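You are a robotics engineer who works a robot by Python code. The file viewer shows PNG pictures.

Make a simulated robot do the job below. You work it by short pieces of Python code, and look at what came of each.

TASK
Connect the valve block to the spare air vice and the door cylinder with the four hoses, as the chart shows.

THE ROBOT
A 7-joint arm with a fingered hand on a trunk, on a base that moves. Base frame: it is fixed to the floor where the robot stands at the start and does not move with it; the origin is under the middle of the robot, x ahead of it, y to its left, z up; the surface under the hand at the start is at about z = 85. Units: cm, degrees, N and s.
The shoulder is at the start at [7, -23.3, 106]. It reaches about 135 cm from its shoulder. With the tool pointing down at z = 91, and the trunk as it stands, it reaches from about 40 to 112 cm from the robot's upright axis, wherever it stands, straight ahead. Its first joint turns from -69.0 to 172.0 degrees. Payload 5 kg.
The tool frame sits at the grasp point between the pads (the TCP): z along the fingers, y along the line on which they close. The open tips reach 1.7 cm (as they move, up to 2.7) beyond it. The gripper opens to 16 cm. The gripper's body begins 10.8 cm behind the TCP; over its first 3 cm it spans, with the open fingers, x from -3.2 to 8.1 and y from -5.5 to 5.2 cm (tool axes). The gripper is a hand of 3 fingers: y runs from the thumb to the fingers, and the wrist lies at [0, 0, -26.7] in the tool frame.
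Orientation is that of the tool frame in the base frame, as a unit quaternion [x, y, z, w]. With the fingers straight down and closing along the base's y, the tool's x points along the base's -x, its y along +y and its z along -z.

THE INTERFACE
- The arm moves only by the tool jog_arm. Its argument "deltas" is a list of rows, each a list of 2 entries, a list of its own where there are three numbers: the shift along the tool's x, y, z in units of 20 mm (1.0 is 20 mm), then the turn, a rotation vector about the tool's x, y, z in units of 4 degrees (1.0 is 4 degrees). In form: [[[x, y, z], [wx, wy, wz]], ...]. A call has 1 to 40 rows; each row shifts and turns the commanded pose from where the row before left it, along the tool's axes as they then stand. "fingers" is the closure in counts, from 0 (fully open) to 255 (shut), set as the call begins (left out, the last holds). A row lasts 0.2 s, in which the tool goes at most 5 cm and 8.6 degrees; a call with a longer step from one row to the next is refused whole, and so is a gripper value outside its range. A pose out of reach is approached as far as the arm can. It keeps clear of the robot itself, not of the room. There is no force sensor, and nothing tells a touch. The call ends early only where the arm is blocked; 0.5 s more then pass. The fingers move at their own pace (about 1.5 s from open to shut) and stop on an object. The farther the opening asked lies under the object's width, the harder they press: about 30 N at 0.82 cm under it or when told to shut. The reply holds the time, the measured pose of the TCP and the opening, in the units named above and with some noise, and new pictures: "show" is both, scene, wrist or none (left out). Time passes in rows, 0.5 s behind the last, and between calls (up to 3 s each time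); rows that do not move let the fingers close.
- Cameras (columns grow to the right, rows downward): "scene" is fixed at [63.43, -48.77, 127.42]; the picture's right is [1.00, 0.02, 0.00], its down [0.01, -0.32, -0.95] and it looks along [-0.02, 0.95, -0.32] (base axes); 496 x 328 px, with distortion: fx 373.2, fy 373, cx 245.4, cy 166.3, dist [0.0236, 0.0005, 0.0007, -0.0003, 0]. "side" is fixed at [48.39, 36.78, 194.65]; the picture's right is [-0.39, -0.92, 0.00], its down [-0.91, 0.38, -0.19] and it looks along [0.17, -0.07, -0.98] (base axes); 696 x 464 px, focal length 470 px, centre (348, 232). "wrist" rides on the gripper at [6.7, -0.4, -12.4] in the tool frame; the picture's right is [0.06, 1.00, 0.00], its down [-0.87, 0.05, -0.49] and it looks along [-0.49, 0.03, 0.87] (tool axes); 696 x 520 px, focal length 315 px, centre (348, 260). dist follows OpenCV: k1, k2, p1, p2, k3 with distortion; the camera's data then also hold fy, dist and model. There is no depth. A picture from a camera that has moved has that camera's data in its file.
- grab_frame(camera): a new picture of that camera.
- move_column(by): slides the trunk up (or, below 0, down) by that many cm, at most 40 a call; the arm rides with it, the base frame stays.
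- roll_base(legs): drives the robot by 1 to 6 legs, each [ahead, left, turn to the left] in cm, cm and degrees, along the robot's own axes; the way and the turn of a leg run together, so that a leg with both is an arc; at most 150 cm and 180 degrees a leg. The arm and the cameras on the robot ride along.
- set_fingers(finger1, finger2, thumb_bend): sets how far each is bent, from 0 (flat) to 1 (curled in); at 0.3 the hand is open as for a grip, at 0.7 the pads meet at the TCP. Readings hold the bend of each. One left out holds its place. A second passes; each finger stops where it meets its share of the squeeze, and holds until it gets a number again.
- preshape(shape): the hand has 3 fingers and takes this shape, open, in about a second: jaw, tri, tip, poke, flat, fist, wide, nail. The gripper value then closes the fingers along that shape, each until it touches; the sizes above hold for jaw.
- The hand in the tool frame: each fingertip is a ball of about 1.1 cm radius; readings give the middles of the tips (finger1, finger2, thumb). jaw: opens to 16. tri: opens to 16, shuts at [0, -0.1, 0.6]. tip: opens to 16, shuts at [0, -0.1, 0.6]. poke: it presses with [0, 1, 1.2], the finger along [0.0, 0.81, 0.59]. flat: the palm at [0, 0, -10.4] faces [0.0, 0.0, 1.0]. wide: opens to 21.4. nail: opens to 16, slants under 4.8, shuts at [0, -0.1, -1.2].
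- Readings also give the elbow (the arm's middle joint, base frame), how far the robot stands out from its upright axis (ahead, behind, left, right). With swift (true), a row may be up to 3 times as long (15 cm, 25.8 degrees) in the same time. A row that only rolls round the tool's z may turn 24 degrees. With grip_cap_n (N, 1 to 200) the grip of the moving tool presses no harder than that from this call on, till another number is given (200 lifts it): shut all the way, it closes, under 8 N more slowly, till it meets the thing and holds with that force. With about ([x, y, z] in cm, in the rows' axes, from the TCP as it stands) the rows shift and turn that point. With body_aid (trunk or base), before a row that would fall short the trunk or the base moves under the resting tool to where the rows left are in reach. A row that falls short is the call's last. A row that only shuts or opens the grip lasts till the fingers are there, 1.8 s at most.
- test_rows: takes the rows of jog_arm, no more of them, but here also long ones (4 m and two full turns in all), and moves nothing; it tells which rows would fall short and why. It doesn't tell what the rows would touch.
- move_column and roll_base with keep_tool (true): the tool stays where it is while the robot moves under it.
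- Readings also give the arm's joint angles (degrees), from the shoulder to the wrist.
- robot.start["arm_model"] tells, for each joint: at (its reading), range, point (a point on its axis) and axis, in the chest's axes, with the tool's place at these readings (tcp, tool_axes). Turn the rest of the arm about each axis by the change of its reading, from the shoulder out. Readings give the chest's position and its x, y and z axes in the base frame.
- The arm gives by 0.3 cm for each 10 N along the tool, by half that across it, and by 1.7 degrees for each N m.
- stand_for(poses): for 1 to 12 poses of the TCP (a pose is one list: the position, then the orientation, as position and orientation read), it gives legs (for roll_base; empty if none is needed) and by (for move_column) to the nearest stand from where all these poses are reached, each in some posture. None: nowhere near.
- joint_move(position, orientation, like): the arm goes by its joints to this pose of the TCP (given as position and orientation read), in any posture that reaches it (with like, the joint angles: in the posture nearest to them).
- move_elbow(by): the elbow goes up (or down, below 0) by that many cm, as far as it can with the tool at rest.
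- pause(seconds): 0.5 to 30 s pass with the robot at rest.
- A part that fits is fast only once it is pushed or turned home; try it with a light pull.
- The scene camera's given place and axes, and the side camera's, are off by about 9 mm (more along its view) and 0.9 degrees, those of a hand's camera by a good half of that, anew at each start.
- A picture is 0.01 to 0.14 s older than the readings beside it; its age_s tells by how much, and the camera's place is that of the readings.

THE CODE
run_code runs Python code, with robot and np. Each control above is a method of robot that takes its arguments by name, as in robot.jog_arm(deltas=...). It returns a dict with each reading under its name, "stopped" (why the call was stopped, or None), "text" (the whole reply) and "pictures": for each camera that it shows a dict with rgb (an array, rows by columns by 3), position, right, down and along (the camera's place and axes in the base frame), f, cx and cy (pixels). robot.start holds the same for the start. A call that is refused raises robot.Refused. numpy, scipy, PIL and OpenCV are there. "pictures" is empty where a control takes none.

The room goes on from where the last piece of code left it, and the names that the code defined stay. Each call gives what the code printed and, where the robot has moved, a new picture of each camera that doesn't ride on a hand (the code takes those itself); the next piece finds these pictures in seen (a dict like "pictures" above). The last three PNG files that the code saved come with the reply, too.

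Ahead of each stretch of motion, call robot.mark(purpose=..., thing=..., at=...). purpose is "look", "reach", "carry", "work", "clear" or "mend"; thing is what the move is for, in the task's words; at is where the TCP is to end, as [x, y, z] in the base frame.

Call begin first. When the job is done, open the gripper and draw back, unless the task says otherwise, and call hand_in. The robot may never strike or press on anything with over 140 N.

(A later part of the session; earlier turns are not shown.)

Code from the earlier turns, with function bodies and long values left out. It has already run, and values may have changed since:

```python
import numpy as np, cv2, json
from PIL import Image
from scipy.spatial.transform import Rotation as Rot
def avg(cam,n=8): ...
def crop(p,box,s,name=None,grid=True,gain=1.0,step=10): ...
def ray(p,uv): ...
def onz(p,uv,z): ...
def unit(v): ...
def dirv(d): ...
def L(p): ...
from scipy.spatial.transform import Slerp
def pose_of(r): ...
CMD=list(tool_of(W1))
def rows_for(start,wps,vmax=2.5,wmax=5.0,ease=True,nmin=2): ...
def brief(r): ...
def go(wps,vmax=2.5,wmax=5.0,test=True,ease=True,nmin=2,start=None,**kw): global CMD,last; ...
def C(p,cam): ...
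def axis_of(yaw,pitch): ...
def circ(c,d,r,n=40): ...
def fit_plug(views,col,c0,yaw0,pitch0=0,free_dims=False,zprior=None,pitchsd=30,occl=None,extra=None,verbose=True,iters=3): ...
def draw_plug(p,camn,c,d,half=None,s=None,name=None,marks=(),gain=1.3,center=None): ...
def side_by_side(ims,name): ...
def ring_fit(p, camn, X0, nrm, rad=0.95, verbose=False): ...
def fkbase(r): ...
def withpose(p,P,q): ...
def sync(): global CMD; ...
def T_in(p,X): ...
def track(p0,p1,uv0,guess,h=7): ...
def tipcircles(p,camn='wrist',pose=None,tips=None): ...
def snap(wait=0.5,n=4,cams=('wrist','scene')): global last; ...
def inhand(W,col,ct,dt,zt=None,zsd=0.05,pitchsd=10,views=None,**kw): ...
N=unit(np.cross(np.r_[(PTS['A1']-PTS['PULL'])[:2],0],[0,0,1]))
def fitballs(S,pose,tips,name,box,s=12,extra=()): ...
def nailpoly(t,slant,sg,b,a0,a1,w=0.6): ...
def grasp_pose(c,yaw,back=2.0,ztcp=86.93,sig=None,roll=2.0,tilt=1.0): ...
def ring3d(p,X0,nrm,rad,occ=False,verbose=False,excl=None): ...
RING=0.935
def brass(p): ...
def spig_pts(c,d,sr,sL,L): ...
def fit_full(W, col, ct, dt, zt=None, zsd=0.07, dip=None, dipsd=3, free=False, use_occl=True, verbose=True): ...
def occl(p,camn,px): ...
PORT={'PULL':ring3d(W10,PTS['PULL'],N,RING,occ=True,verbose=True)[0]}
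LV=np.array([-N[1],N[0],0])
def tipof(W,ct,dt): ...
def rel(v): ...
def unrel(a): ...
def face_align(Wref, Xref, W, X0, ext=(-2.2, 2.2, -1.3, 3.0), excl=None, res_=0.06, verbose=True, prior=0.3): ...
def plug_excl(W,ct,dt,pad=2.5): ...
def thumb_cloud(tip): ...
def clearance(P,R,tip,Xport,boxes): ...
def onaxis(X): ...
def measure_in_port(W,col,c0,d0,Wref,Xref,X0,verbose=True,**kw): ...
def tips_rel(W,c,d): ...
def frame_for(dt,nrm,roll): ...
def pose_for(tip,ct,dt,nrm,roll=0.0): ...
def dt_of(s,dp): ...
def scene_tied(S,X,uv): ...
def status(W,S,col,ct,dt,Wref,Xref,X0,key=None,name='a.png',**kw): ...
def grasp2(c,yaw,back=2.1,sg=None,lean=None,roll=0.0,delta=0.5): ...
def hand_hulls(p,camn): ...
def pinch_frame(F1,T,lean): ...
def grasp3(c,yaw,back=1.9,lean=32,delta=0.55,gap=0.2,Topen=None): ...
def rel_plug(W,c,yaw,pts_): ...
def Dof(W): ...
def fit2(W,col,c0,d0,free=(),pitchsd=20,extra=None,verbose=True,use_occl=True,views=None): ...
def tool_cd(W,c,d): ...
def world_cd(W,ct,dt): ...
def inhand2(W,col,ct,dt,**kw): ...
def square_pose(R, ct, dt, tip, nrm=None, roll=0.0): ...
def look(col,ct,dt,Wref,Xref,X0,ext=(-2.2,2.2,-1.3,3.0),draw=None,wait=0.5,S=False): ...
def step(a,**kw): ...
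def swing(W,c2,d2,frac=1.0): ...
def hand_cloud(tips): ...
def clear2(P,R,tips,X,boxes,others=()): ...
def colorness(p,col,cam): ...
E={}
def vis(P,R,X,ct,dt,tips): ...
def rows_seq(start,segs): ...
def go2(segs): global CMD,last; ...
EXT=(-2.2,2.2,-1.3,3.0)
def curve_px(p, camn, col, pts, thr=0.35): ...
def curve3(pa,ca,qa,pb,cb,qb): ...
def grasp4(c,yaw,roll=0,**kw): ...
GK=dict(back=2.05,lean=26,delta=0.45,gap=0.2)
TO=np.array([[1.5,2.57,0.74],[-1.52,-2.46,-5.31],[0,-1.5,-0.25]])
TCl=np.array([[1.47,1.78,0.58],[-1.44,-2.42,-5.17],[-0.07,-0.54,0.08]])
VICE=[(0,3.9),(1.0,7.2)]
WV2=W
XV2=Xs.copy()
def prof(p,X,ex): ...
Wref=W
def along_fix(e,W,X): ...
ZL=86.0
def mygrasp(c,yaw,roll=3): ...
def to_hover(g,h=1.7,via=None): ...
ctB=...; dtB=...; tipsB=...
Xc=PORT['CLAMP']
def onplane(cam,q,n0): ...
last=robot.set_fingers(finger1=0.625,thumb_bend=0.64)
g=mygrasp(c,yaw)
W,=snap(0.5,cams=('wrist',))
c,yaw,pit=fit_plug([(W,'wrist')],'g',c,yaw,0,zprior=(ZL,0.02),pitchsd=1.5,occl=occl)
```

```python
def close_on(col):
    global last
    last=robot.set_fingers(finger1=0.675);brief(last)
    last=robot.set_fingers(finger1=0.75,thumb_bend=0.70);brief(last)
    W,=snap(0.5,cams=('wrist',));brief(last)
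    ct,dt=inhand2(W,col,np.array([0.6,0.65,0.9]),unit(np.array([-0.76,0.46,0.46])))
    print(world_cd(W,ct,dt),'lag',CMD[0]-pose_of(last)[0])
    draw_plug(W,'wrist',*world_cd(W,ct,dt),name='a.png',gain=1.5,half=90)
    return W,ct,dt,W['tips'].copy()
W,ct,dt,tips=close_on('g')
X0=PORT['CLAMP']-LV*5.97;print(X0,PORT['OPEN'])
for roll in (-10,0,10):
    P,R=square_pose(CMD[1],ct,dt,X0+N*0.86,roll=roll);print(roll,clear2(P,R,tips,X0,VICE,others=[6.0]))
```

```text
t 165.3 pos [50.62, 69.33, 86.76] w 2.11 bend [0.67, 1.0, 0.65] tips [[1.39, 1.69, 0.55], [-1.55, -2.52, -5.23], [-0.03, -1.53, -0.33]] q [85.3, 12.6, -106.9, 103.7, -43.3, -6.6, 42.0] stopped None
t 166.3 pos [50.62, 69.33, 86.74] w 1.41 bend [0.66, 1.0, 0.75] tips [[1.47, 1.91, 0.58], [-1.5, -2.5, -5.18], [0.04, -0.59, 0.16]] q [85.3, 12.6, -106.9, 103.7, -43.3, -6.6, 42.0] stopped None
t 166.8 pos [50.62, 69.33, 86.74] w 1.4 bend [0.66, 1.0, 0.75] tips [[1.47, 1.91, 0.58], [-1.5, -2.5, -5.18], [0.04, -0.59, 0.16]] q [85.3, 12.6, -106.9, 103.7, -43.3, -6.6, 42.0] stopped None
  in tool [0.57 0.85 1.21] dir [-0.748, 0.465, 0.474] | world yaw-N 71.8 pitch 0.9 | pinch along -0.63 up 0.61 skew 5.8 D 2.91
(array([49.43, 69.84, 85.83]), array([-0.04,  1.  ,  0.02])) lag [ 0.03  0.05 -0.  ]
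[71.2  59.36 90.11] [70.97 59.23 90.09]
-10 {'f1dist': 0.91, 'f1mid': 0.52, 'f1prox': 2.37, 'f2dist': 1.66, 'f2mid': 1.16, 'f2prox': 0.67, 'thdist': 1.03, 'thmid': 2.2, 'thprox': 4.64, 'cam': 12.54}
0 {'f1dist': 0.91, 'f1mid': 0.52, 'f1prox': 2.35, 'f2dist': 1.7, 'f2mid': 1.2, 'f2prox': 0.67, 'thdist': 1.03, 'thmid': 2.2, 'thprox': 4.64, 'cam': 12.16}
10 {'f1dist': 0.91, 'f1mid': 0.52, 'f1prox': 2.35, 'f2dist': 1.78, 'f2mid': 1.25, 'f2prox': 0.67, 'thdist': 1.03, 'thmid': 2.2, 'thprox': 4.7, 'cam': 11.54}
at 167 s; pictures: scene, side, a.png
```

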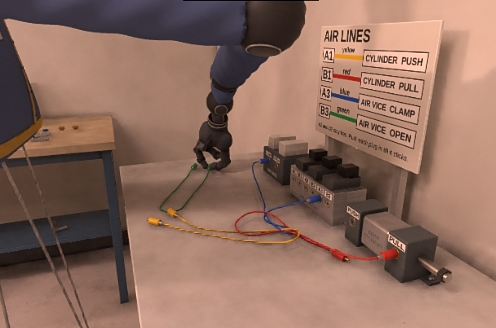

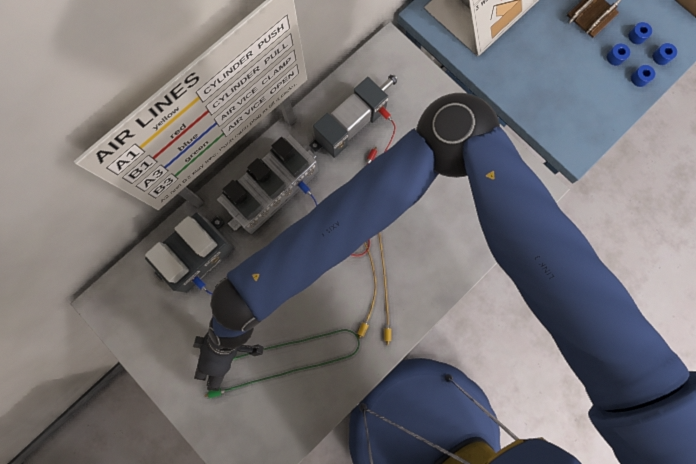

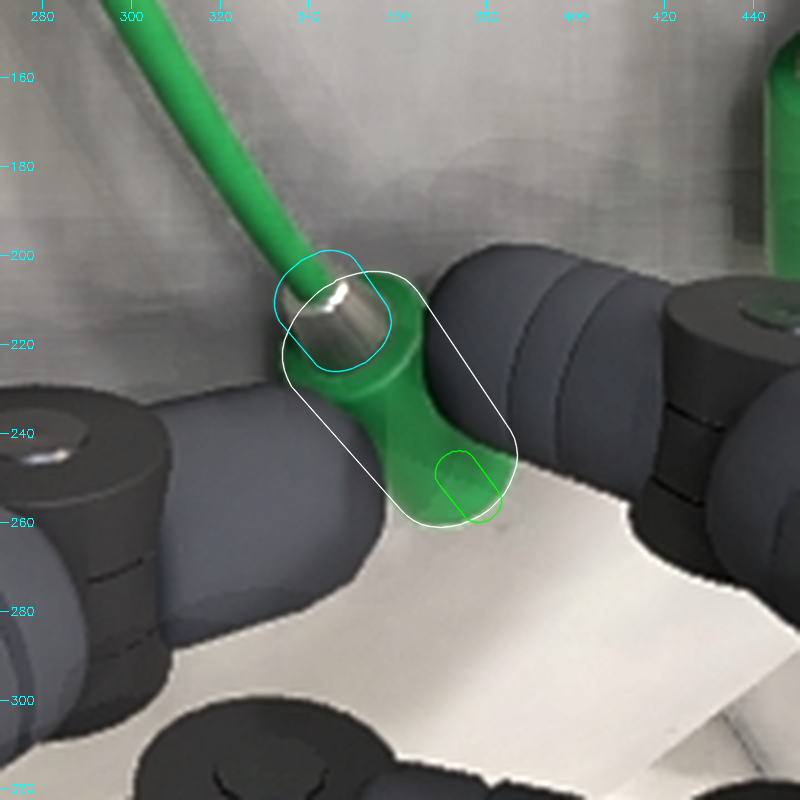

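```python
X0=np.array([71.1,59.3,90.1])
Pa,Ra=square_pose(CMD[1],ct,dt,X0+unrel([-1.1,0,-0.3]))
robot.mark(purpose='carry',thing='green hose plug to air vice port OPEN',at=square_pose(CMD[1],ct,dt,X0+N*0.8)[0].round(1).tolist())
P0,R0=CMD;sl=Slerp([0,1],Rot.concatenate([R0,Ra]))
go2([([(P0+[0,0,1.4],R0)],dict(vmax=0.7,ease=False)),
     ([(P0+[2.5,-2.2,4.0],sl(0.12)),(Pa+unrel([-6.5,0.8,2.8]),sl(0.72)),(Pa+unrel([-1.8,0,2.0]),sl(0.97)),(Pa+unrel([-0.4,0,0.5]),Ra),(Pa,Ra)],dict(vmax=1.6,wmax=4.5))])
def first_look(col,ct,dt,X0,gain=1.8):
    W,=snap(0.5,cams=('wrist',))
    c2,d2=inhand2(W,col,ct,dt)
    Image.fromarray(W['rgb']).save('w.png')
    Xs,Xr,rr=ring3d(W,X0,N,RING,occ=True,verbose=True,excl=plug_excl(W,c2,d2,pad=3))
    print('X-X0',rel(Xs-X0),'port-tip',rel(Xs-tipof(W,c2,d2)),'axis-tip dist %.3f'%np.mean([np.linalg.norm(np.cross(t-c2,d2)) for t in W['tips'][[0,2]]]))
    draw_plug(W,'wrist',*world_cd(W,c2,d2),marks=[circ(Xs,N,0.29),circ(Xs,N,RING)],half=70,name='a.png',gain=gain)
    S=avg('scene',16)
    draw_plug(S,'scene',*world_cd(W,c2,d2),marks=[circ(Xs,N,RING)],half=18,name='s.png',gain=gain)
    W['excl']=plug_excl(W,c2,d2,pad=4)
    return W,Xs,c2,d2
W,Xs,c2,d2=first_look('g',ct,dt,X0)
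```

```text
t 171.9 pos [68.02, 56.66, 90.8] w 1.4 bend [0.66, 1.0, 0.75] tips [[1.47, 1.91, 0.58], [-1.5, -2.5, -5.18], [0.04, -0.59, 0.16]] q [89.2, 18.5, -105.0, 109.0, -63.0, -33.3, 112.7] stopped None
   rows 23 err [ 0.19 -0.16  0.08] [ 0.38 -0.39  0.17]
  in tool [0.56 0.84 1.18] dir [-0.759, 0.465, 0.456] | world yaw-N -0.4 pitch 1.6 | pinch along -0.60 up 0.59 skew 5.3 D 2.91
  ring uv [386.9  262.19] r 0.944 n 39 mad 0.002 X [70.99 59.22 90.  ]
X-X0 [-0.14 -0.04 -0.1 ] port-tip [0.85 0.19 0.01] axis-tip dist 1.567
at 172 s; pictures: scene, side, w.png, a.png, s.png
```

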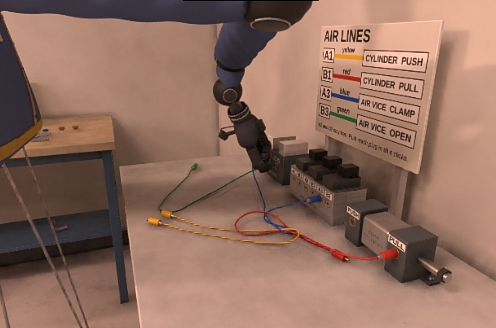

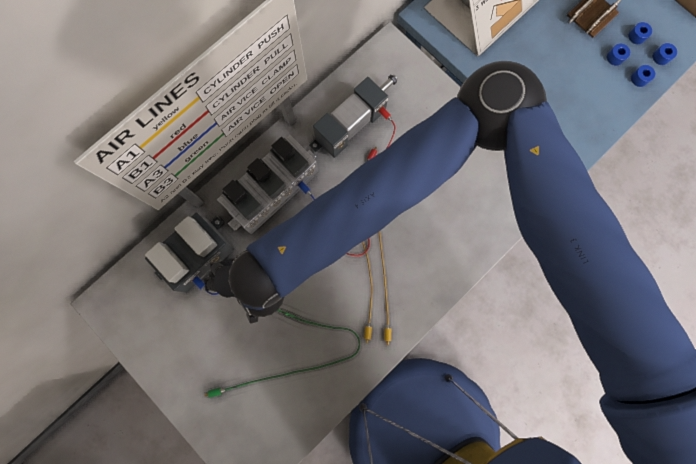

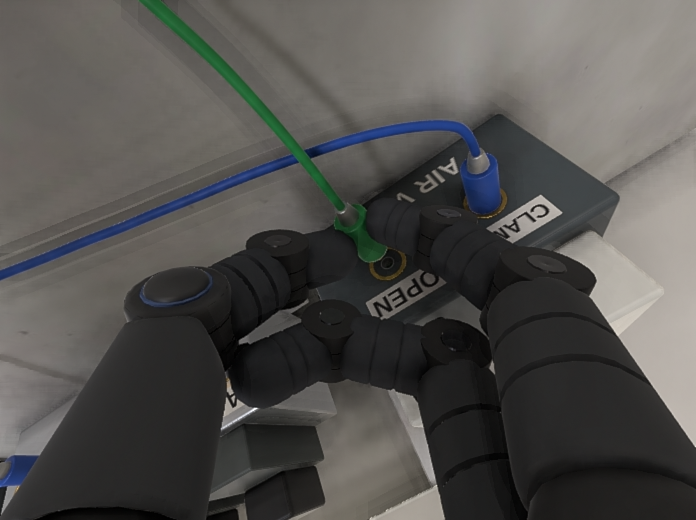

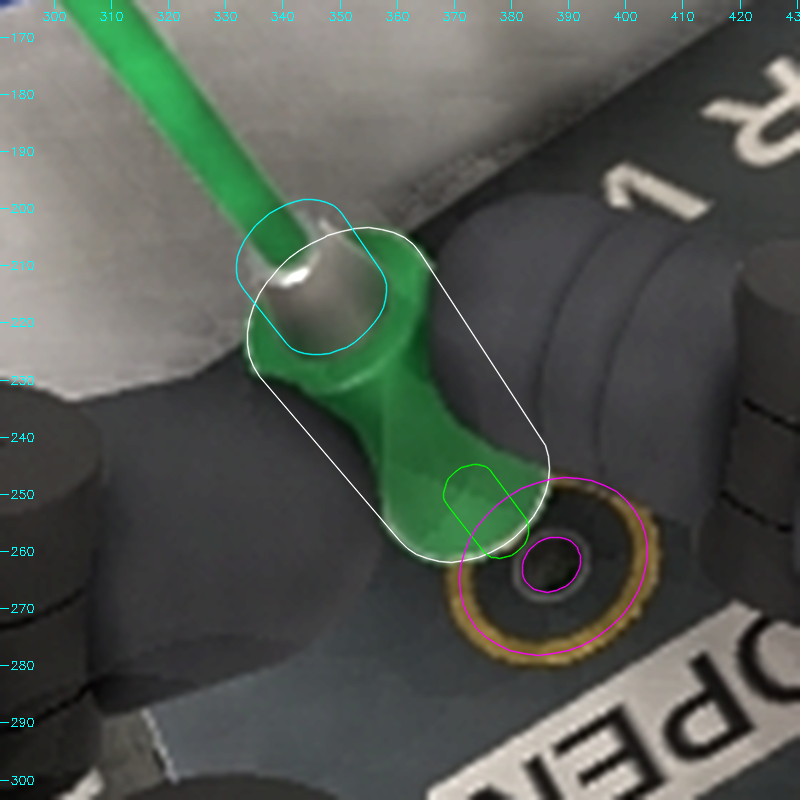

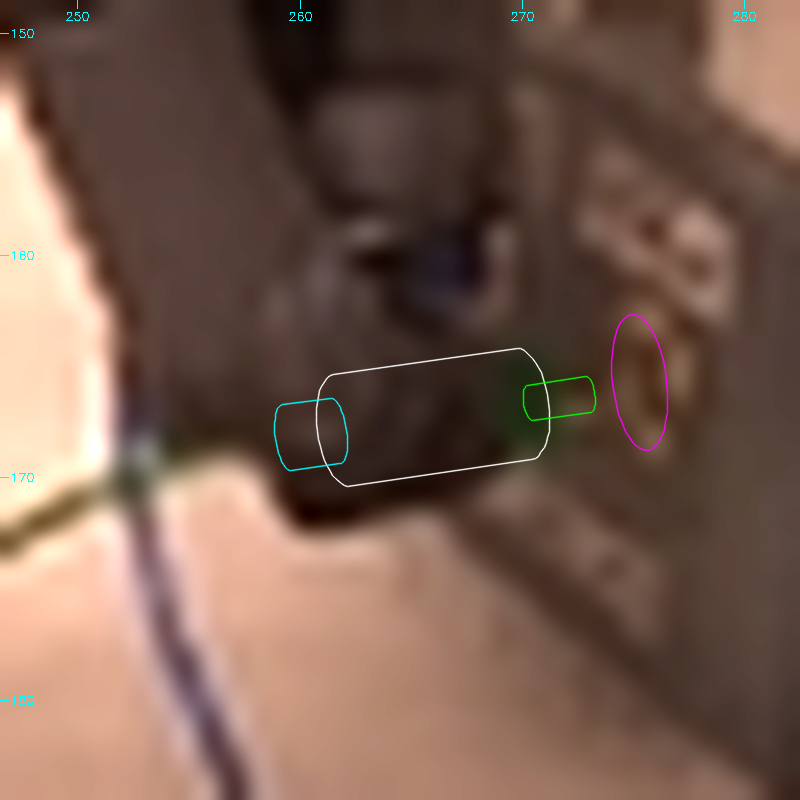

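```python
Xf=face_align(WV2,XV2,W,Xs,ext=(-2.2,2.2,-1.3,3.0),excl=W['excl'])
print(rel(Xf-tipof(W,c2,d2)))
Xm=(Xs+Xf)/2 if np.linalg.norm(Xs-Xf)<0.35 else Xs
Wref,Xref=W,Xm;ct,dt=c2.copy(),d2.copy()
def to_mouth(col,W,ct,dt,Xref,upb=0.0,n=0.4):
    Pn,Rn=swing(W,ct,dt);e=rel(Xref-tipof(W,ct,dt))
    go([(Pn+unrel(e-[n,0,upb]),Rn)],vmax=0.35,ease=False)
    W,X,c2,d2=look(col,ct,dt,Wref,Xref,Xref,ext=EXT,draw='a.png')
    Xr=ring3d(W,X,N,RING,occ=True,verbose=True,excl=plug_excl(W,c2,d2,pad=3))[0];print('ring',rel(Xr-tipof(W,ct,dt)))
    lag0=rel(CMD[0]-pose_of(last)[0]);print('lag',lag0)
    return W,X,c2,d2,lag0
W,X,c2,d2,lag0=to_mouth('g',W,ct,dt,Xref)
```

```text
face X [71.04 59.23 89.96] n 2039 corr 0.98
[ 0.91  0.18 -0.02]
t 173.2 pos [68.37, 57.02, 90.94] w 1.4 bend [0.66, 1.0, 0.75] tips [[1.47, 1.91, 0.58], [-1.5, -2.5, -5.18], [0.04, -0.59, 0.16]] q [89.2, 18.4, -104.4, 107.7, -63.3, -31.2, 112.1] stopped None
   err [ 0.12 -0.14  0.15] [ 0.56 -0.51 -0.41]
  in tool [0.57 0.83 1.18] dir [-0.756, 0.464, 0.461] | world yaw-N -0.3 pitch -0.2 | pinch along -0.59 up 0.59 skew 5.3 D 2.91
  tips [1.47, 1.91, 0.58] [0.04, -0.59, 0.16] slip along -0.01 | port-tip old grasp [0.47 0.02 0.06] now [0.48 0.02 0.08]
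  ring uv [382.42 261.65] r 0.934 n 45 mad 0.002 X [71.05 59.3  90.07]
ring [0.49 0.02 0.05]
lag [-0.1   0.14 -0.12]
at 174 s; pictures: scene, side, a.png
```

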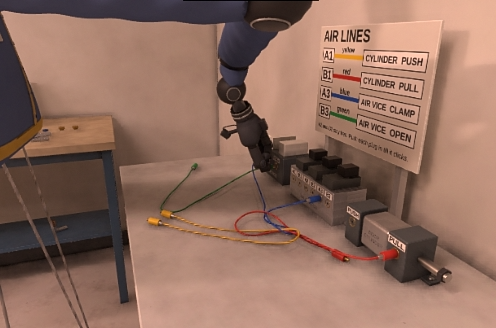

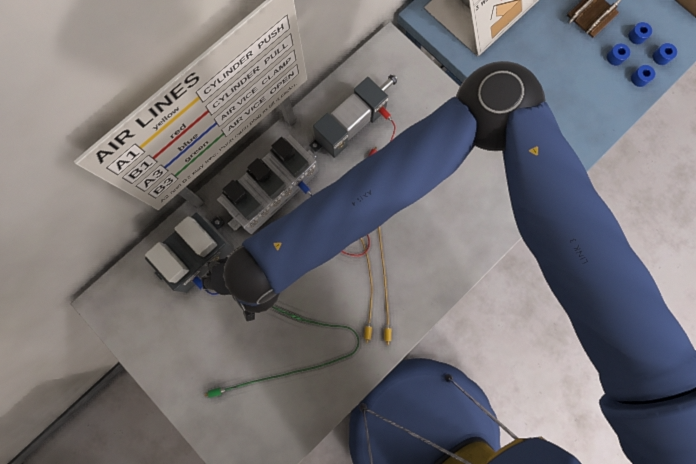

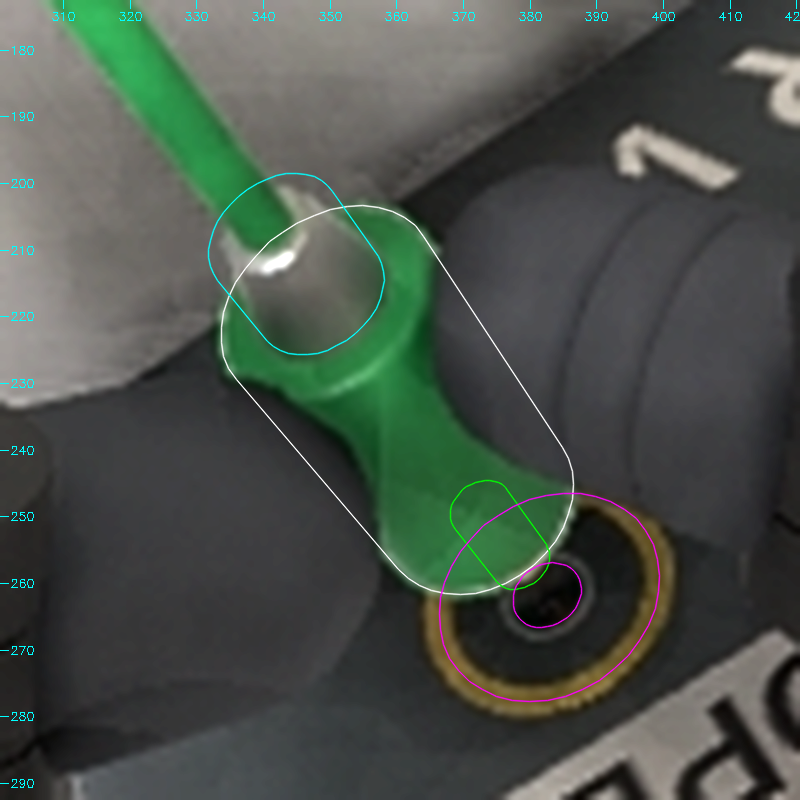

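```python
robot.mark(purpose='work',thing='push green plug into OPEN till it clicks',at=(CMD[0]+N*1.35).round(1).tolist())
def report(col,draw='a.png'):
    W,X_,c2,d2=look(col,ct,dt,Wref,Xref,X,ext=EXT,draw=draw)
    print('on axis',along_fix(rel(X_-tipof(W,c2,d2)),W,X_),'lag',rel(CMD[0]-pose_of(last)[0])-lag0)
    return W,X_,c2,d2
go([(CMD[0]+unrel([0.15,0.02,0.05]),CMD[1]),(CMD[0]+unrel([0.8,0.02,0.05]),CMD[1])],vmax=0.2,ease=False)
W,X,c2,d2=report('g')
```

```text
t 174.9 pos [68.83, 57.36, 90.95] w 1.4 bend [0.66, 1.0, 0.75] tips [[1.42, 1.81, 0.64], [-1.5, -2.5, -5.18], [0.04, -0.59, 0.16]] q [89.1, 18.2, -104.2, 106.7, -63.0, -30.8, 111.1] stopped None
   err [-0.16 -0.1   0.11] [ 0.39 -0.52 -0.19]
  in tool [0.56 0.83 1.14] dir [-0.777, 0.47, 0.418] | world yaw-N -0.9 pitch 2.5 | pinch along -0.54 up 0.55 skew 5.2 D 2.81
  tips [1.42, 1.81, 0.64] [0.04, -0.59, 0.16] slip along -0.02 | port-tip old grasp [-0.18 -0.04  0.02] now [-0.15  0.   -0.1 ]
on axis [-0.29  0.01  0.  ] lag [ 0.28 -0.11  0.01]
at 175 s; pictures: scene, side, a.png
```

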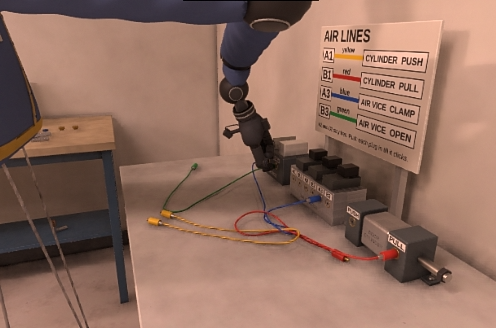

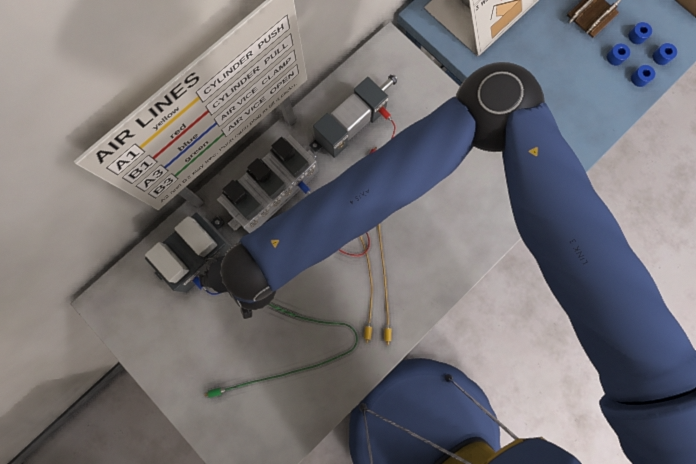

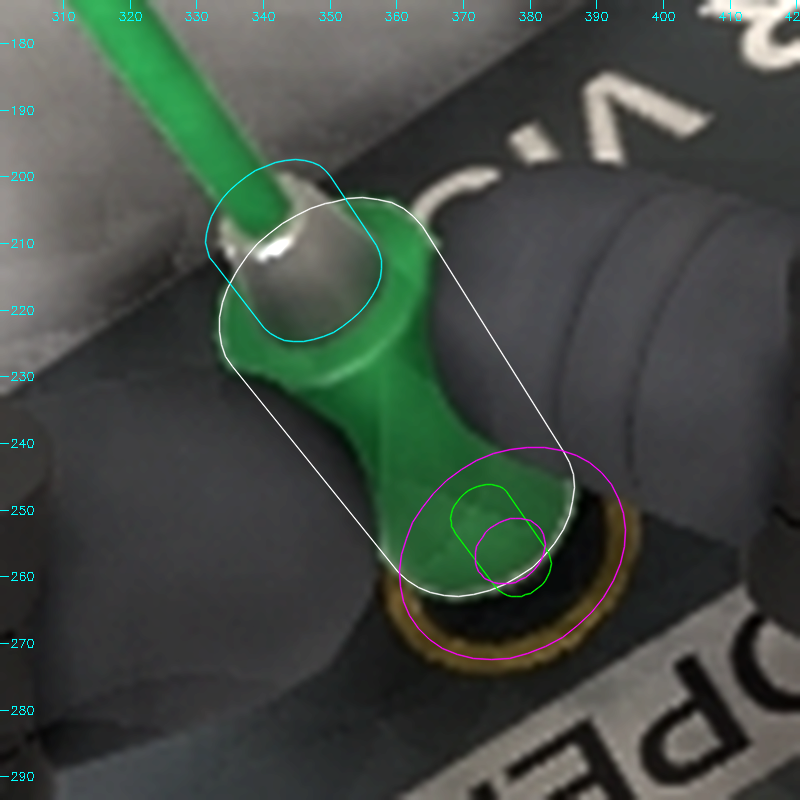

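```python
go([(CMD[0]+unrel([0.1,-0.02,0.11]),CMD[1]),(CMD[0]+unrel([0.85,-0.02,0.11]),CMD[1])],vmax=0.16,ease=False)
W,X,c2,d2=report('g')
```

```text
t 176.8 pos [69.34, 57.5, 91.09] w 1.32 bend [0.67, 1.0, 0.75] tips [[1.42, 1.81, 0.64], [-1.5, -2.5, -5.18], [0.04, -0.59, 0.16]] q [89.8, 18.1, -104.5, 105.9, -62.4, -29.1, 110.3] stopped None
   err [-0.45 -0.24  0.14] [0.26 0.01 0.23]
  in tool [0.66 0.68 1.15] dir [-0.777, 0.448, 0.441] | world yaw-N -1.4 pitch 0.3 | pinch along -0.42 up 0.62 skew 4.4 D 2.81
  tips [1.42, 1.81, 0.64] [0.04, -0.59, 0.16] slip along -0.16 | port-tip old grasp [-0.65 -0.1  -0.1 ] now [-0.49  0.03 -0.07]
on axis [-0.58  0.04  0.  ] lag [ 0.61 -0.08 -0.01]
at 177 s; pictures: scene, side, a.png
```

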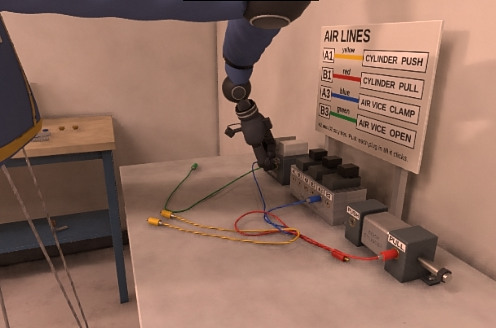

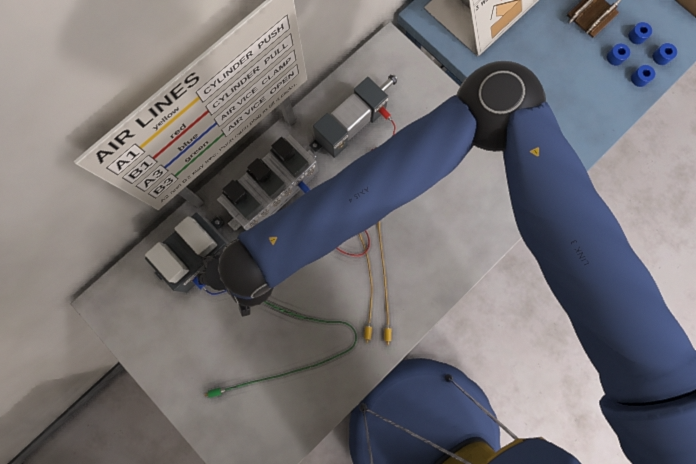

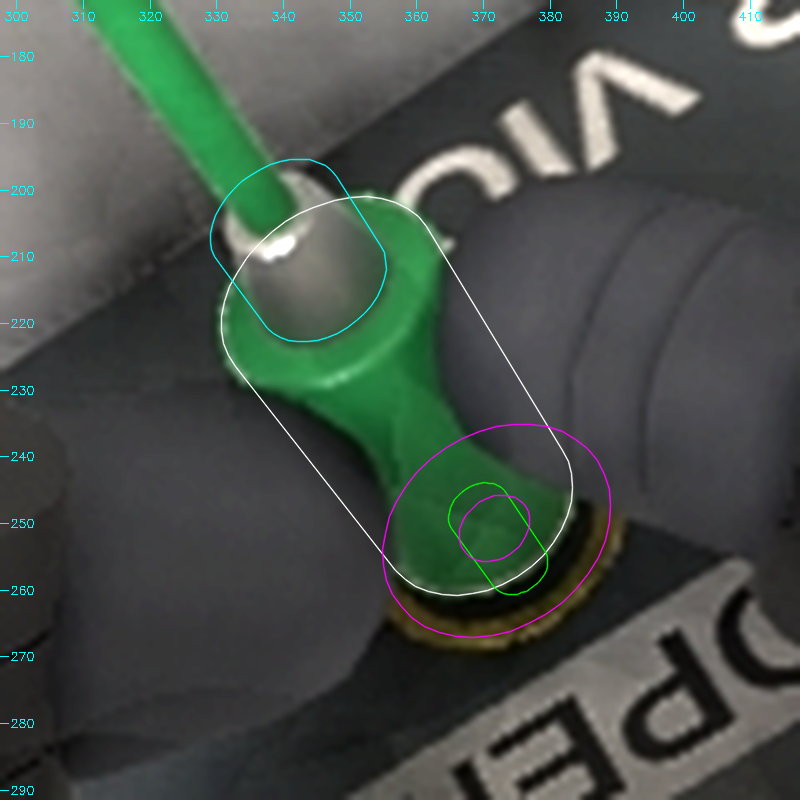

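```python
step([0.3,-0.05,0],vmax=0.15)
W,X,c2,d2=report('g')
```

```text
t 178.0 pos [69.7, 57.72, 91.12] w 1.32 bend [0.67, 1.0, 0.75] tips [[1.42, 1.81, 0.64], [-1.5, -2.5, -5.18], [0.04, -0.59, 0.16]] q [89.7, 18.1, -104.4, 105.4, -62.2, -28.9, 109.9] stopped None
   err [-0.39 -0.08  0.17] [ 0.37 -0.    0.25]
  in tool [0.65 0.69 1.18] dir [-0.77, 0.453, 0.449] | world yaw-N -0.9 pitch -0.1 | pinch along -0.45 up 0.63 skew 4.9 D 2.81
  tips [1.42, 1.81, 0.64] [0.04, -0.59, 0.16] slip along -0.13 | port-tip old grasp [-1.03 -0.1  -0.13] now [-0.89  0.01 -0.07]
on axis [-0.98  0.01  0.  ] lag [ 0.48 -0.2  -0.05]
at 179 s; pictures: scene, side, a.png
```

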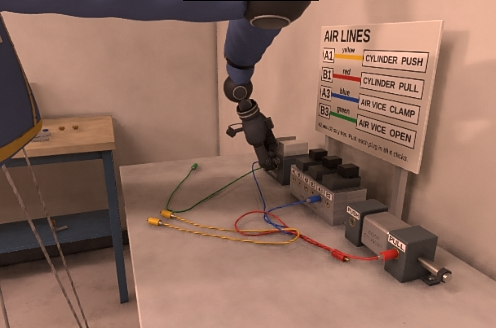

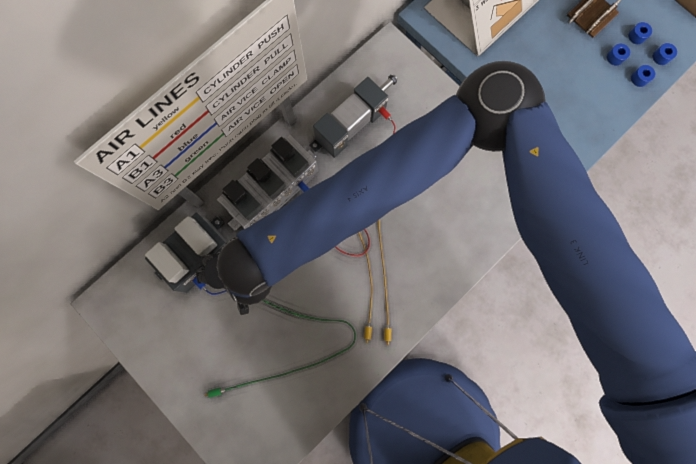

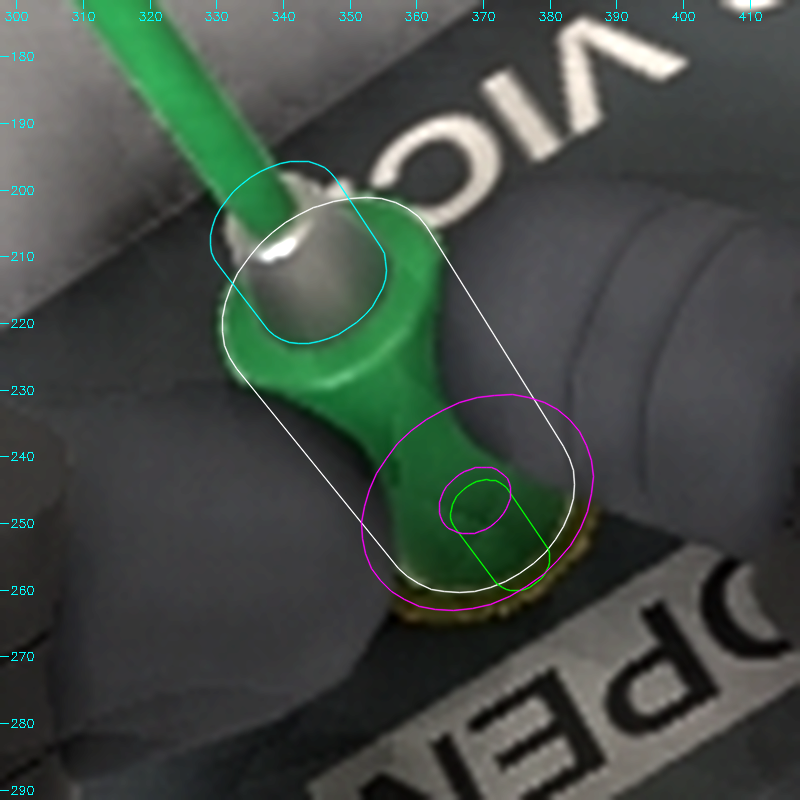

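```python
robot.mark(purpose='work',thing='light pull on green plug in OPEN',at=(CMD[0]-N*0.65).round(1).tolist())
step([-0.68,0,0],vmax=0.35)
W,X,c2,d2=report('g')
S=avg('scene',8);D=avg('side',8);views=[(S,'scene'),(D,'side')]
for k,col,yaw,px in [('y1','y',155,(368,333)),('y2','y',155,(387.5,334))]:
    E[k]=fit_plug(views,col,onz(C(D,'side'),np.array(px),86.1),yaw,0,zprior=(86.1,0.1),pitchsd=3)
crop(D,[300,220,420,380],6,'d.png',gain=1.2);
```

```text
t 179.3 pos [69.71, 57.64, 91.14] w 1.34 bend [0.67, 1.0, 0.75] tips [[1.42, 1.81, 0.64], [-1.5, -2.5, -5.18], [0.04, -0.54, 0.04]] q [89.7, 18.2, -104.4, 105.9, -62.4, -29.7, 110.5] stopped None
   err [0.25 0.08 0.19] [ 0.52 -0.31 -0.13]
  in tool [0.63 0.78 1.2 ] dir [-0.77, 0.462, 0.441] | world yaw-N -0.9 pitch 0.8 | pinch along -0.52 up 0.67 skew 5.9 D 2.79
  tips [1.42, 1.81, 0.64] [0.04, -0.54, 0.04] slip along -0.07 | port-tip old grasp [-0.95 -0.05 -0.11] now [-0.88 -0.01 -0.09]
on axis [-0.99 -0.    0.  ] lag [-0.16 -0.12 -0.07]
plug c [42.9  33.84 86.16] yaw 149.0 pitch -2.7 r 0.765 L 2.860 off [0.17 0.18] sd [0.03 0.03 0.03 1.54 1.73] rms 0.32
plug c [40.75 29.9  86.14] yaw 152.7 pitch -2.5 r 0.765 L 2.860 off [0.15 0.16] sd [0.03 0.03 0.03 1.55 1.67] rms 0.31
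at 180 s; pictures: scene, side, a.png, d.png
```

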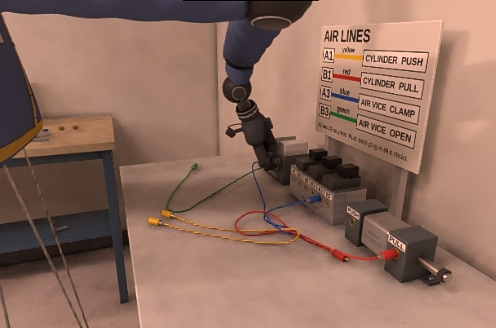

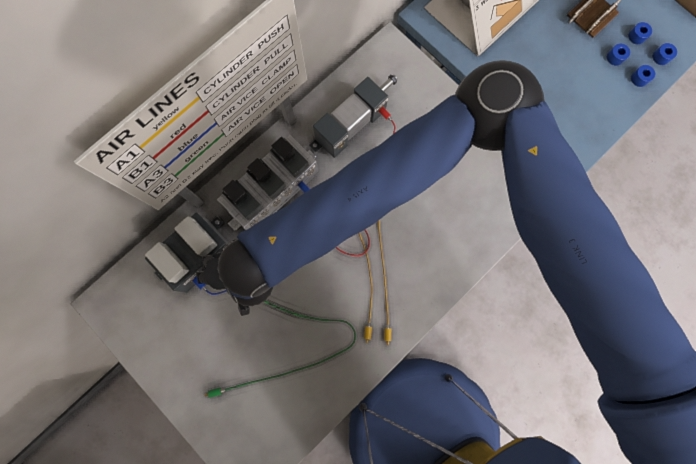

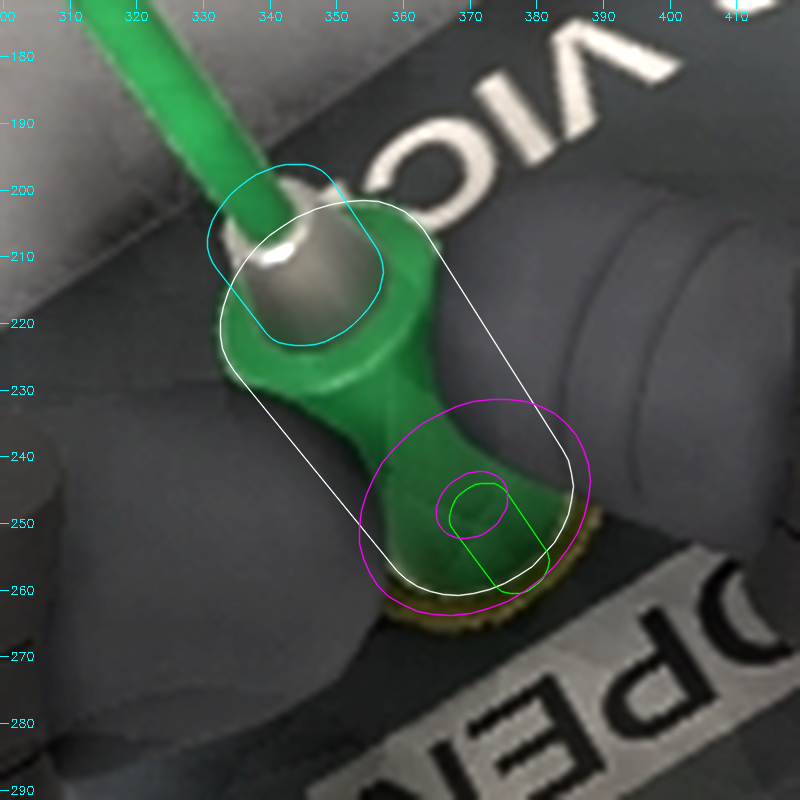

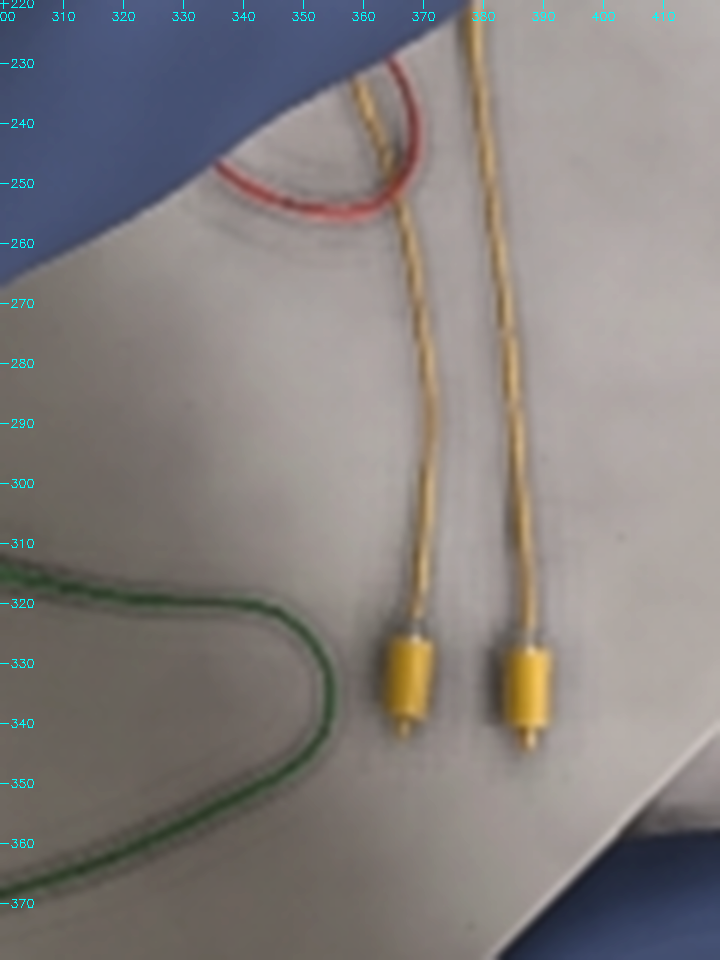

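```python
PORT['OPEN']=X.copy()
c=E['y1'][0].copy();c[2]=ZL;yaw=E['y1'][1];M=np.array([dirv(yaw),dirv(yaw+90),[0,0,1]])
gl=curve_px(D,'side','g',[(305,316),(322,319),(342,320),(351,325),(354.5,335),(351,344),(340,351),(320,361)])
G3=np.array([onz(C(D,'side'),q,85.55) for q in gl]);G3[:,2]=ZL-0.765+0.23
print([(M@(p-c)).round(1).tolist()[:2] for p in G3[8:30:2]])
cy2=E['y2'][0].copy();cy2[2]=ZL
for lean in (24,26):
  GK['lean']=lean
  for roll in (3,7,9,11):
    g=mygrasp(c,yaw,roll);g=(g[0]+[0,0,0.12*(roll>5)],g[1]);o={}
    for nm,T_ in (('open',TO),('shut',TCl)):
        hc={k:g[0]+g[1].apply(p) for k,p in hand_cloud(T_).items()}
        th=np.vstack([hc['thdist'],hc['thmid']]);f1=np.vstack([hc['f1dist'],hc['f1mid']])
        from scipy.spatial import cKDTree
        Gd=np.vstack([G3[i]+(G3[i+1]-G3[i])*s for i in range(len(G3)-1) for s in (0,.25,.5,.75)])
        w=f1-cy2;d=dirv(E['y2'][1]);a=w@d;rad=np.linalg.norm(w-np.outer(a,d),axis=1)
        o[nm]=dict(hose=round(float(cKDTree(Gd).query(th)[0].min()-0.23),2),y2=round(float(np.hypot(np.clip(rad-0.765,0,9),np.clip(abs(a)-1.43,0,9)).min()),2),f1tab=round(float(f1[:,2].min()-ZL+0.765),2),thtab=round(float(th[:,2].min()-ZL+0.765),2))
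    print(lean,roll,o)
GK['lean']=26;g=mygrasp(c,yaw,9)
wps=to_hover(g)
print(len(rows_for(CMD,wps,2.8,6)),robot.test_rows(deltas=rows_for(CMD,wps+[g],2.8,6))['text'])
```

```text
[[-1.4, -10.9], [-1.5, -10.0], [-1.5, -9.1], [-1.6, -8.2], [-1.7, -7.3], [-1.8, -6.4], [-1.7, -5.5], [-1.4, -4.7], [-0.9, -3.9], [-0.3, -3.4], [0.5, -2.9]]
24 3 {'open': {'hose': 0.04, 'y2': 0.36, 'f1tab': 0.26, 'thtab': -0.02}, 'shut': {'hose': 0.25, 'y2': 0.93, 'f1tab': 0.12, 'thtab': 0.03}}
24 7 {'open': {'hose': 0.31, 'y2': 0.27, 'f1tab': 0.22, 'thtab': 0.25}, 'shut': {'hose': 0.57, 'y2': 0.83, 'f1tab': 0.13, 'thtab': 0.23}}
24 9 {'open': {'hose': 0.4, 'y2': 0.2, 'f1tab': 0.14, 'thtab': 0.32}, 'shut': {'hose': 0.65, 'y2': 0.69, 'f1tab': 0.08, 'thtab': 0.27}}
24 11 {'open': {'hose': 0.48, 'y2': 0.1, 'f1tab': 0.06, 'thtab': 0.4}, 'shut': {'hose': 0.73, 'y2': 0.56, 'f1tab': 0.02, 'thtab': 0.31}}
26 3 {'open': {'hose': 0.02, 'y2': 0.36, 'f1tab': 0.28, 'thtab': -0.02}, 'shut': {'hose': 0.23, 'y2': 0.93, 'f1tab': 0.13, 'thtab': 0.04}}
26 7 {'open': {'hose': 0.3, 'y2': 0.27, 'f1tab': 0.24, 'thtab': 0.25}, 'shut': {'hose': 0.56, 'y2': 0.81, 'f1tab': 0.14, 'thtab': 0.25}}
26 9 {'open': {'hose': 0.39, 'y2': 0.2, 'f1tab': 0.15, 'thtab': 0.32}, 'shut': {'hose': 0.65, 'y2': 0.67, 'f1tab': 0.08, 'thtab': 0.29}}
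26 11 {'open': {'hose': 0.47, 'y2': 0.1, 'f1tab': 0.07, 'thtab': 0.4}, 'shut': {'hose': 0.73, 'y2': 0.54, 'f1tab': 0.03, 'thtab': 0.33}}
26 every row is in reach
fingertips at the last pose, as now bent (base frame): [[42.5, 32.0, 86.1], [46.5, 36.3, 91.2], [43.6, 34.6, 86.4]]
at 180 s; pictures: scene, side
```

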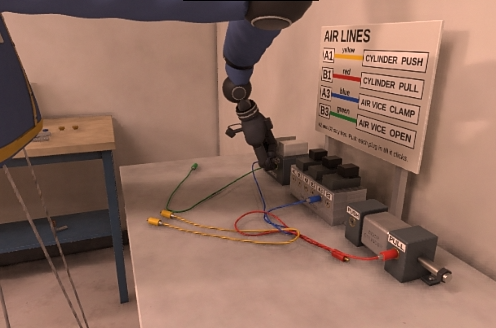

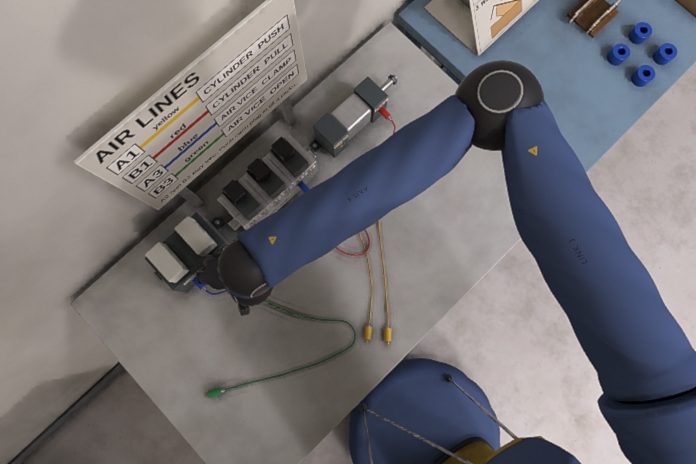

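```python
robot.mark(purpose='clear',thing='green plug in OPEN',at=(CMD[0]+unrel([-3,0,3])).round(1).tolist())
last=robot.set_fingers(finger1=0.635,thumb_bend=0.62);brief(last)
g=mygrasp(c,yaw,7);g=(g[0]+[0,0,0.04],g[1])
robot.mark(purpose='reach',thing='yellow hose plug',at=g[0].round(1).tolist())
go(to_hover(g,h=1.9),vmax=2.8,wmax=6)
last=robot.set_fingers(finger1=0.625,thumb_bend=0.64);brief(last)
W,=snap(0,cams=('wrist',))
Image.fromarray(W['rgb']).save('w.png')
fit_plug([(W,'wrist')],'y',c,yaw,0,pitchsd=1.5,occl=occl)
c,yaw,pit=fit_plug([(W,'wrist')],'y',c,yaw,0,zprior=(ZL,0.02),pitchsd=1.5,occl=occl)
draw_plug(W,'wrist',c,axis_of(yaw,pit),name='a.png',gain=1.5,half=80);print('lag',CMD[0]-pose_of(last)[0])
```

```text
t 181.0 pos [69.45, 57.51, 91.03] w 3.25 bend [0.63, 1.0, 0.63] tips [[1.49, 2.52, 0.63], [-1.52, -2.51, -5.37], [-0.01, -1.93, -0.25]] q [89.7, 18.1, -104.4, 106.0, -62.5, -29.7, 110.6] stopped None
t 187.2 pos [43.35, 34.12, 88.54] w 3.2 bend [0.63, 1.0, 0.63] tips [[1.49, 2.52, 0.63], [-1.52, -2.51, -5.37], [-0.01, -1.93, -0.25]] q [96.1, 33.1, -118.0, 123.8, -55.8, 15.1, -24.3] stopped None
   err [ 0.05 -0.23 -0.16] [ 0.44 -0.18 -0.04]
t 188.1 pos [43.35, 34.13, 88.53] w 3.04 bend [0.62, 1.0, 0.65] tips [[1.51, 2.73, 0.61], [-1.52, -2.51, -5.37], [0.08, -1.51, -0.26]] q [96.1, 33.1, -118.0, 123.8, -55.8, 15.0, -24.3] stopped None
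plug c [42.94 34.02 86.01] yaw 150.0 pitch -2.1 r 0.765 L 2.860 off [0.24] sd [0.06 0.04 0.08 0.19 0.74] rms 0.19
plug c [42.94 34.02 86.  ] yaw 150.0 pitch -2.0 r 0.765 L 2.860 off [0.25] sd [0.02 0.01 0.02 0.19 0.57] rms 0.19
lag [-0.05  0.22  0.17]
at 188 s; pictures: scene, side, w.png, a.png
```

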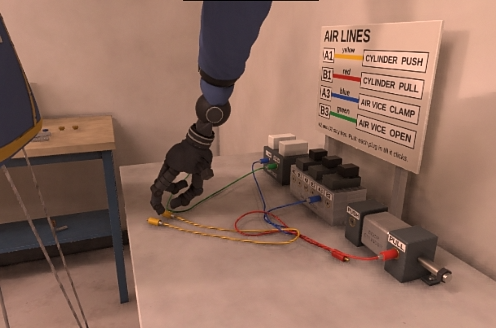

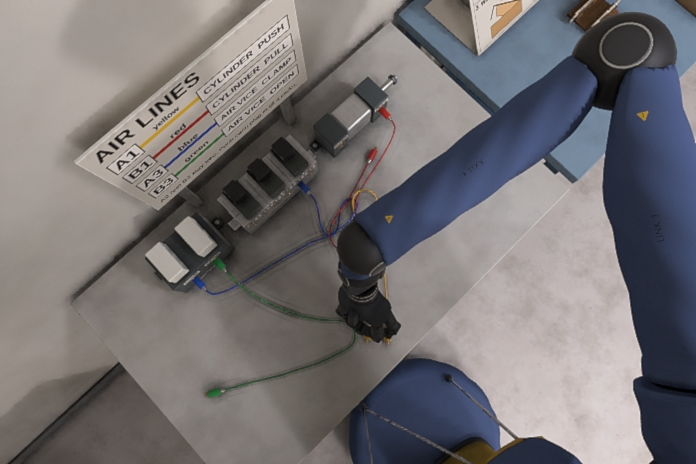

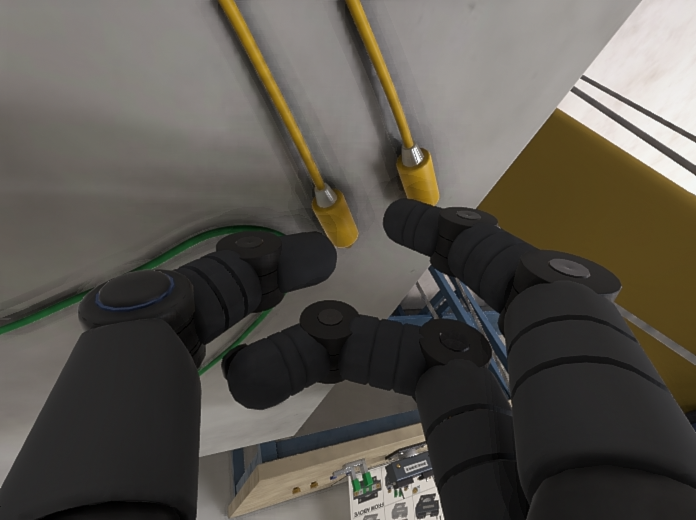

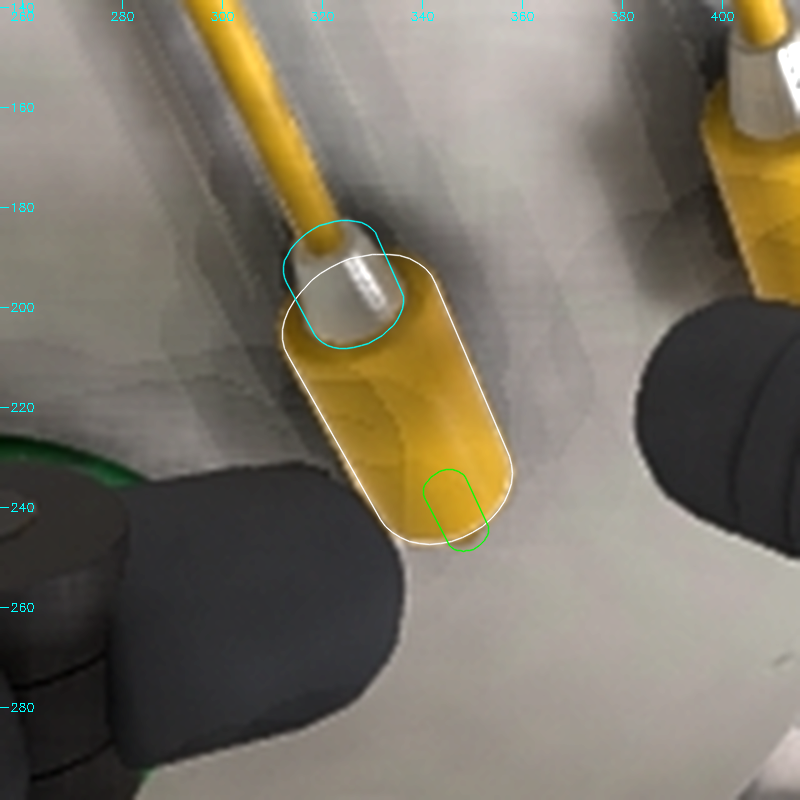

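```python
sync();g=mygrasp(c,yaw,7);g=(g[0]+[0,0,0.02],g[1]);print(g[0]-CMD[0])
cy2,yy2,_=fit_plug([(W,'wrist')],'y',np.r_[E['y2'][0][:2]+[0,0.15],ZL],153,0,zprior=(ZL,0.02),pitchsd=1.5,occl=occl)
def room(g,T_,cy,yy):
    hc={k:g[0]+g[1].apply(p) for k,p in hand_cloud(T_).items()};f1=np.vstack([hc['f1dist'],hc['f1mid']])
    w=f1-cy;d=dirv(yy);a=w@d;rad=np.linalg.norm(w-np.outer(a,d),axis=1)
    return np.hypot(rad-0.765,np.clip(abs(a)-1.43,0,9)).min()
rm=room(g,W['tips'],cy2,yy2);print('room',rm)
D=avg('side',8);crop(D,[290,100,420,260],6,'d.png',gain=1.3)
if rm>0.1:
    go([g],vmax=0.8)
    W,=snap(0.5,cams=('wrist',))
    fit_plug([(W,'wrist')],'y',c,yaw,0,pitchsd=1.5,occl=occl)
    c,yaw,pit=fit_plug([(W,'wrist')],'y',c,yaw,0,zprior=(ZL,0.02),pitchsd=1.5,occl=occl)
    print(rel_plug(W,c,yaw,W['tips']),'lag',CMD[0]-pose_of(last)[0]);brief(last)
    draw_plug(W,'wrist',c,axis_of(yaw,pit),name='a.png',gain=1.5,half=90)
```

```text
[-0.02  0.41 -1.75]
plug c [40.78 30.12 86.  ] yaw 156.3 pitch -3.5 r 0.765 L 2.860 off [0.21] sd [0.02 0.01 0.02 0.3  0.68] rms 0.40
room 0.15852889314496654
t 189.8 pos [43.34, 34.65, 86.76] w 3.04 bend [0.62, 1.0, 0.65] tips [[1.51, 2.73, 0.61], [-1.52, -2.51, -5.37], [0.08, -1.51, -0.26]] q [94.6, 31.6, -118.5, 122.2, -55.9, 14.5, -25.5] stopped None
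   err [ 0.01  0.11 -0.02] [ 0.07 -0.06 -0.15]
plug c [42.81 34.17 85.8 ] yaw 149.6 pitch 1.7 r 0.765 L 2.860 off [0.26] sd [0.06 0.03 0.06 0.15 0.68] rms 0.37
plug c [42.98 34.07 85.98] yaw 149.6 pitch 0.3 r 0.765 L 2.860 off [0.04] sd [0.02 0.01 0.02 0.15 0.5 ] rms 0.37
[array([-0.19,  2.48,  0.57]), array([-1.76, -4.39,  5.33]), array([-0.66, -2.05,  0.54])] lag [-0.01 -0.11  0.01]
t 190.3 pos [43.34, 34.65, 86.77] w 3.04 bend [0.62, 1.0, 0.65] tips [[1.51, 2.73, 0.61], [-1.52, -2.51, -5.37], [0.08, -1.51, -0.26]] q [94.7, 31.7, -118.5, 122.2, -55.9, 14.5, -25.5] stopped None
at 190 s; pictures: scene, side, d.png, a.png
```

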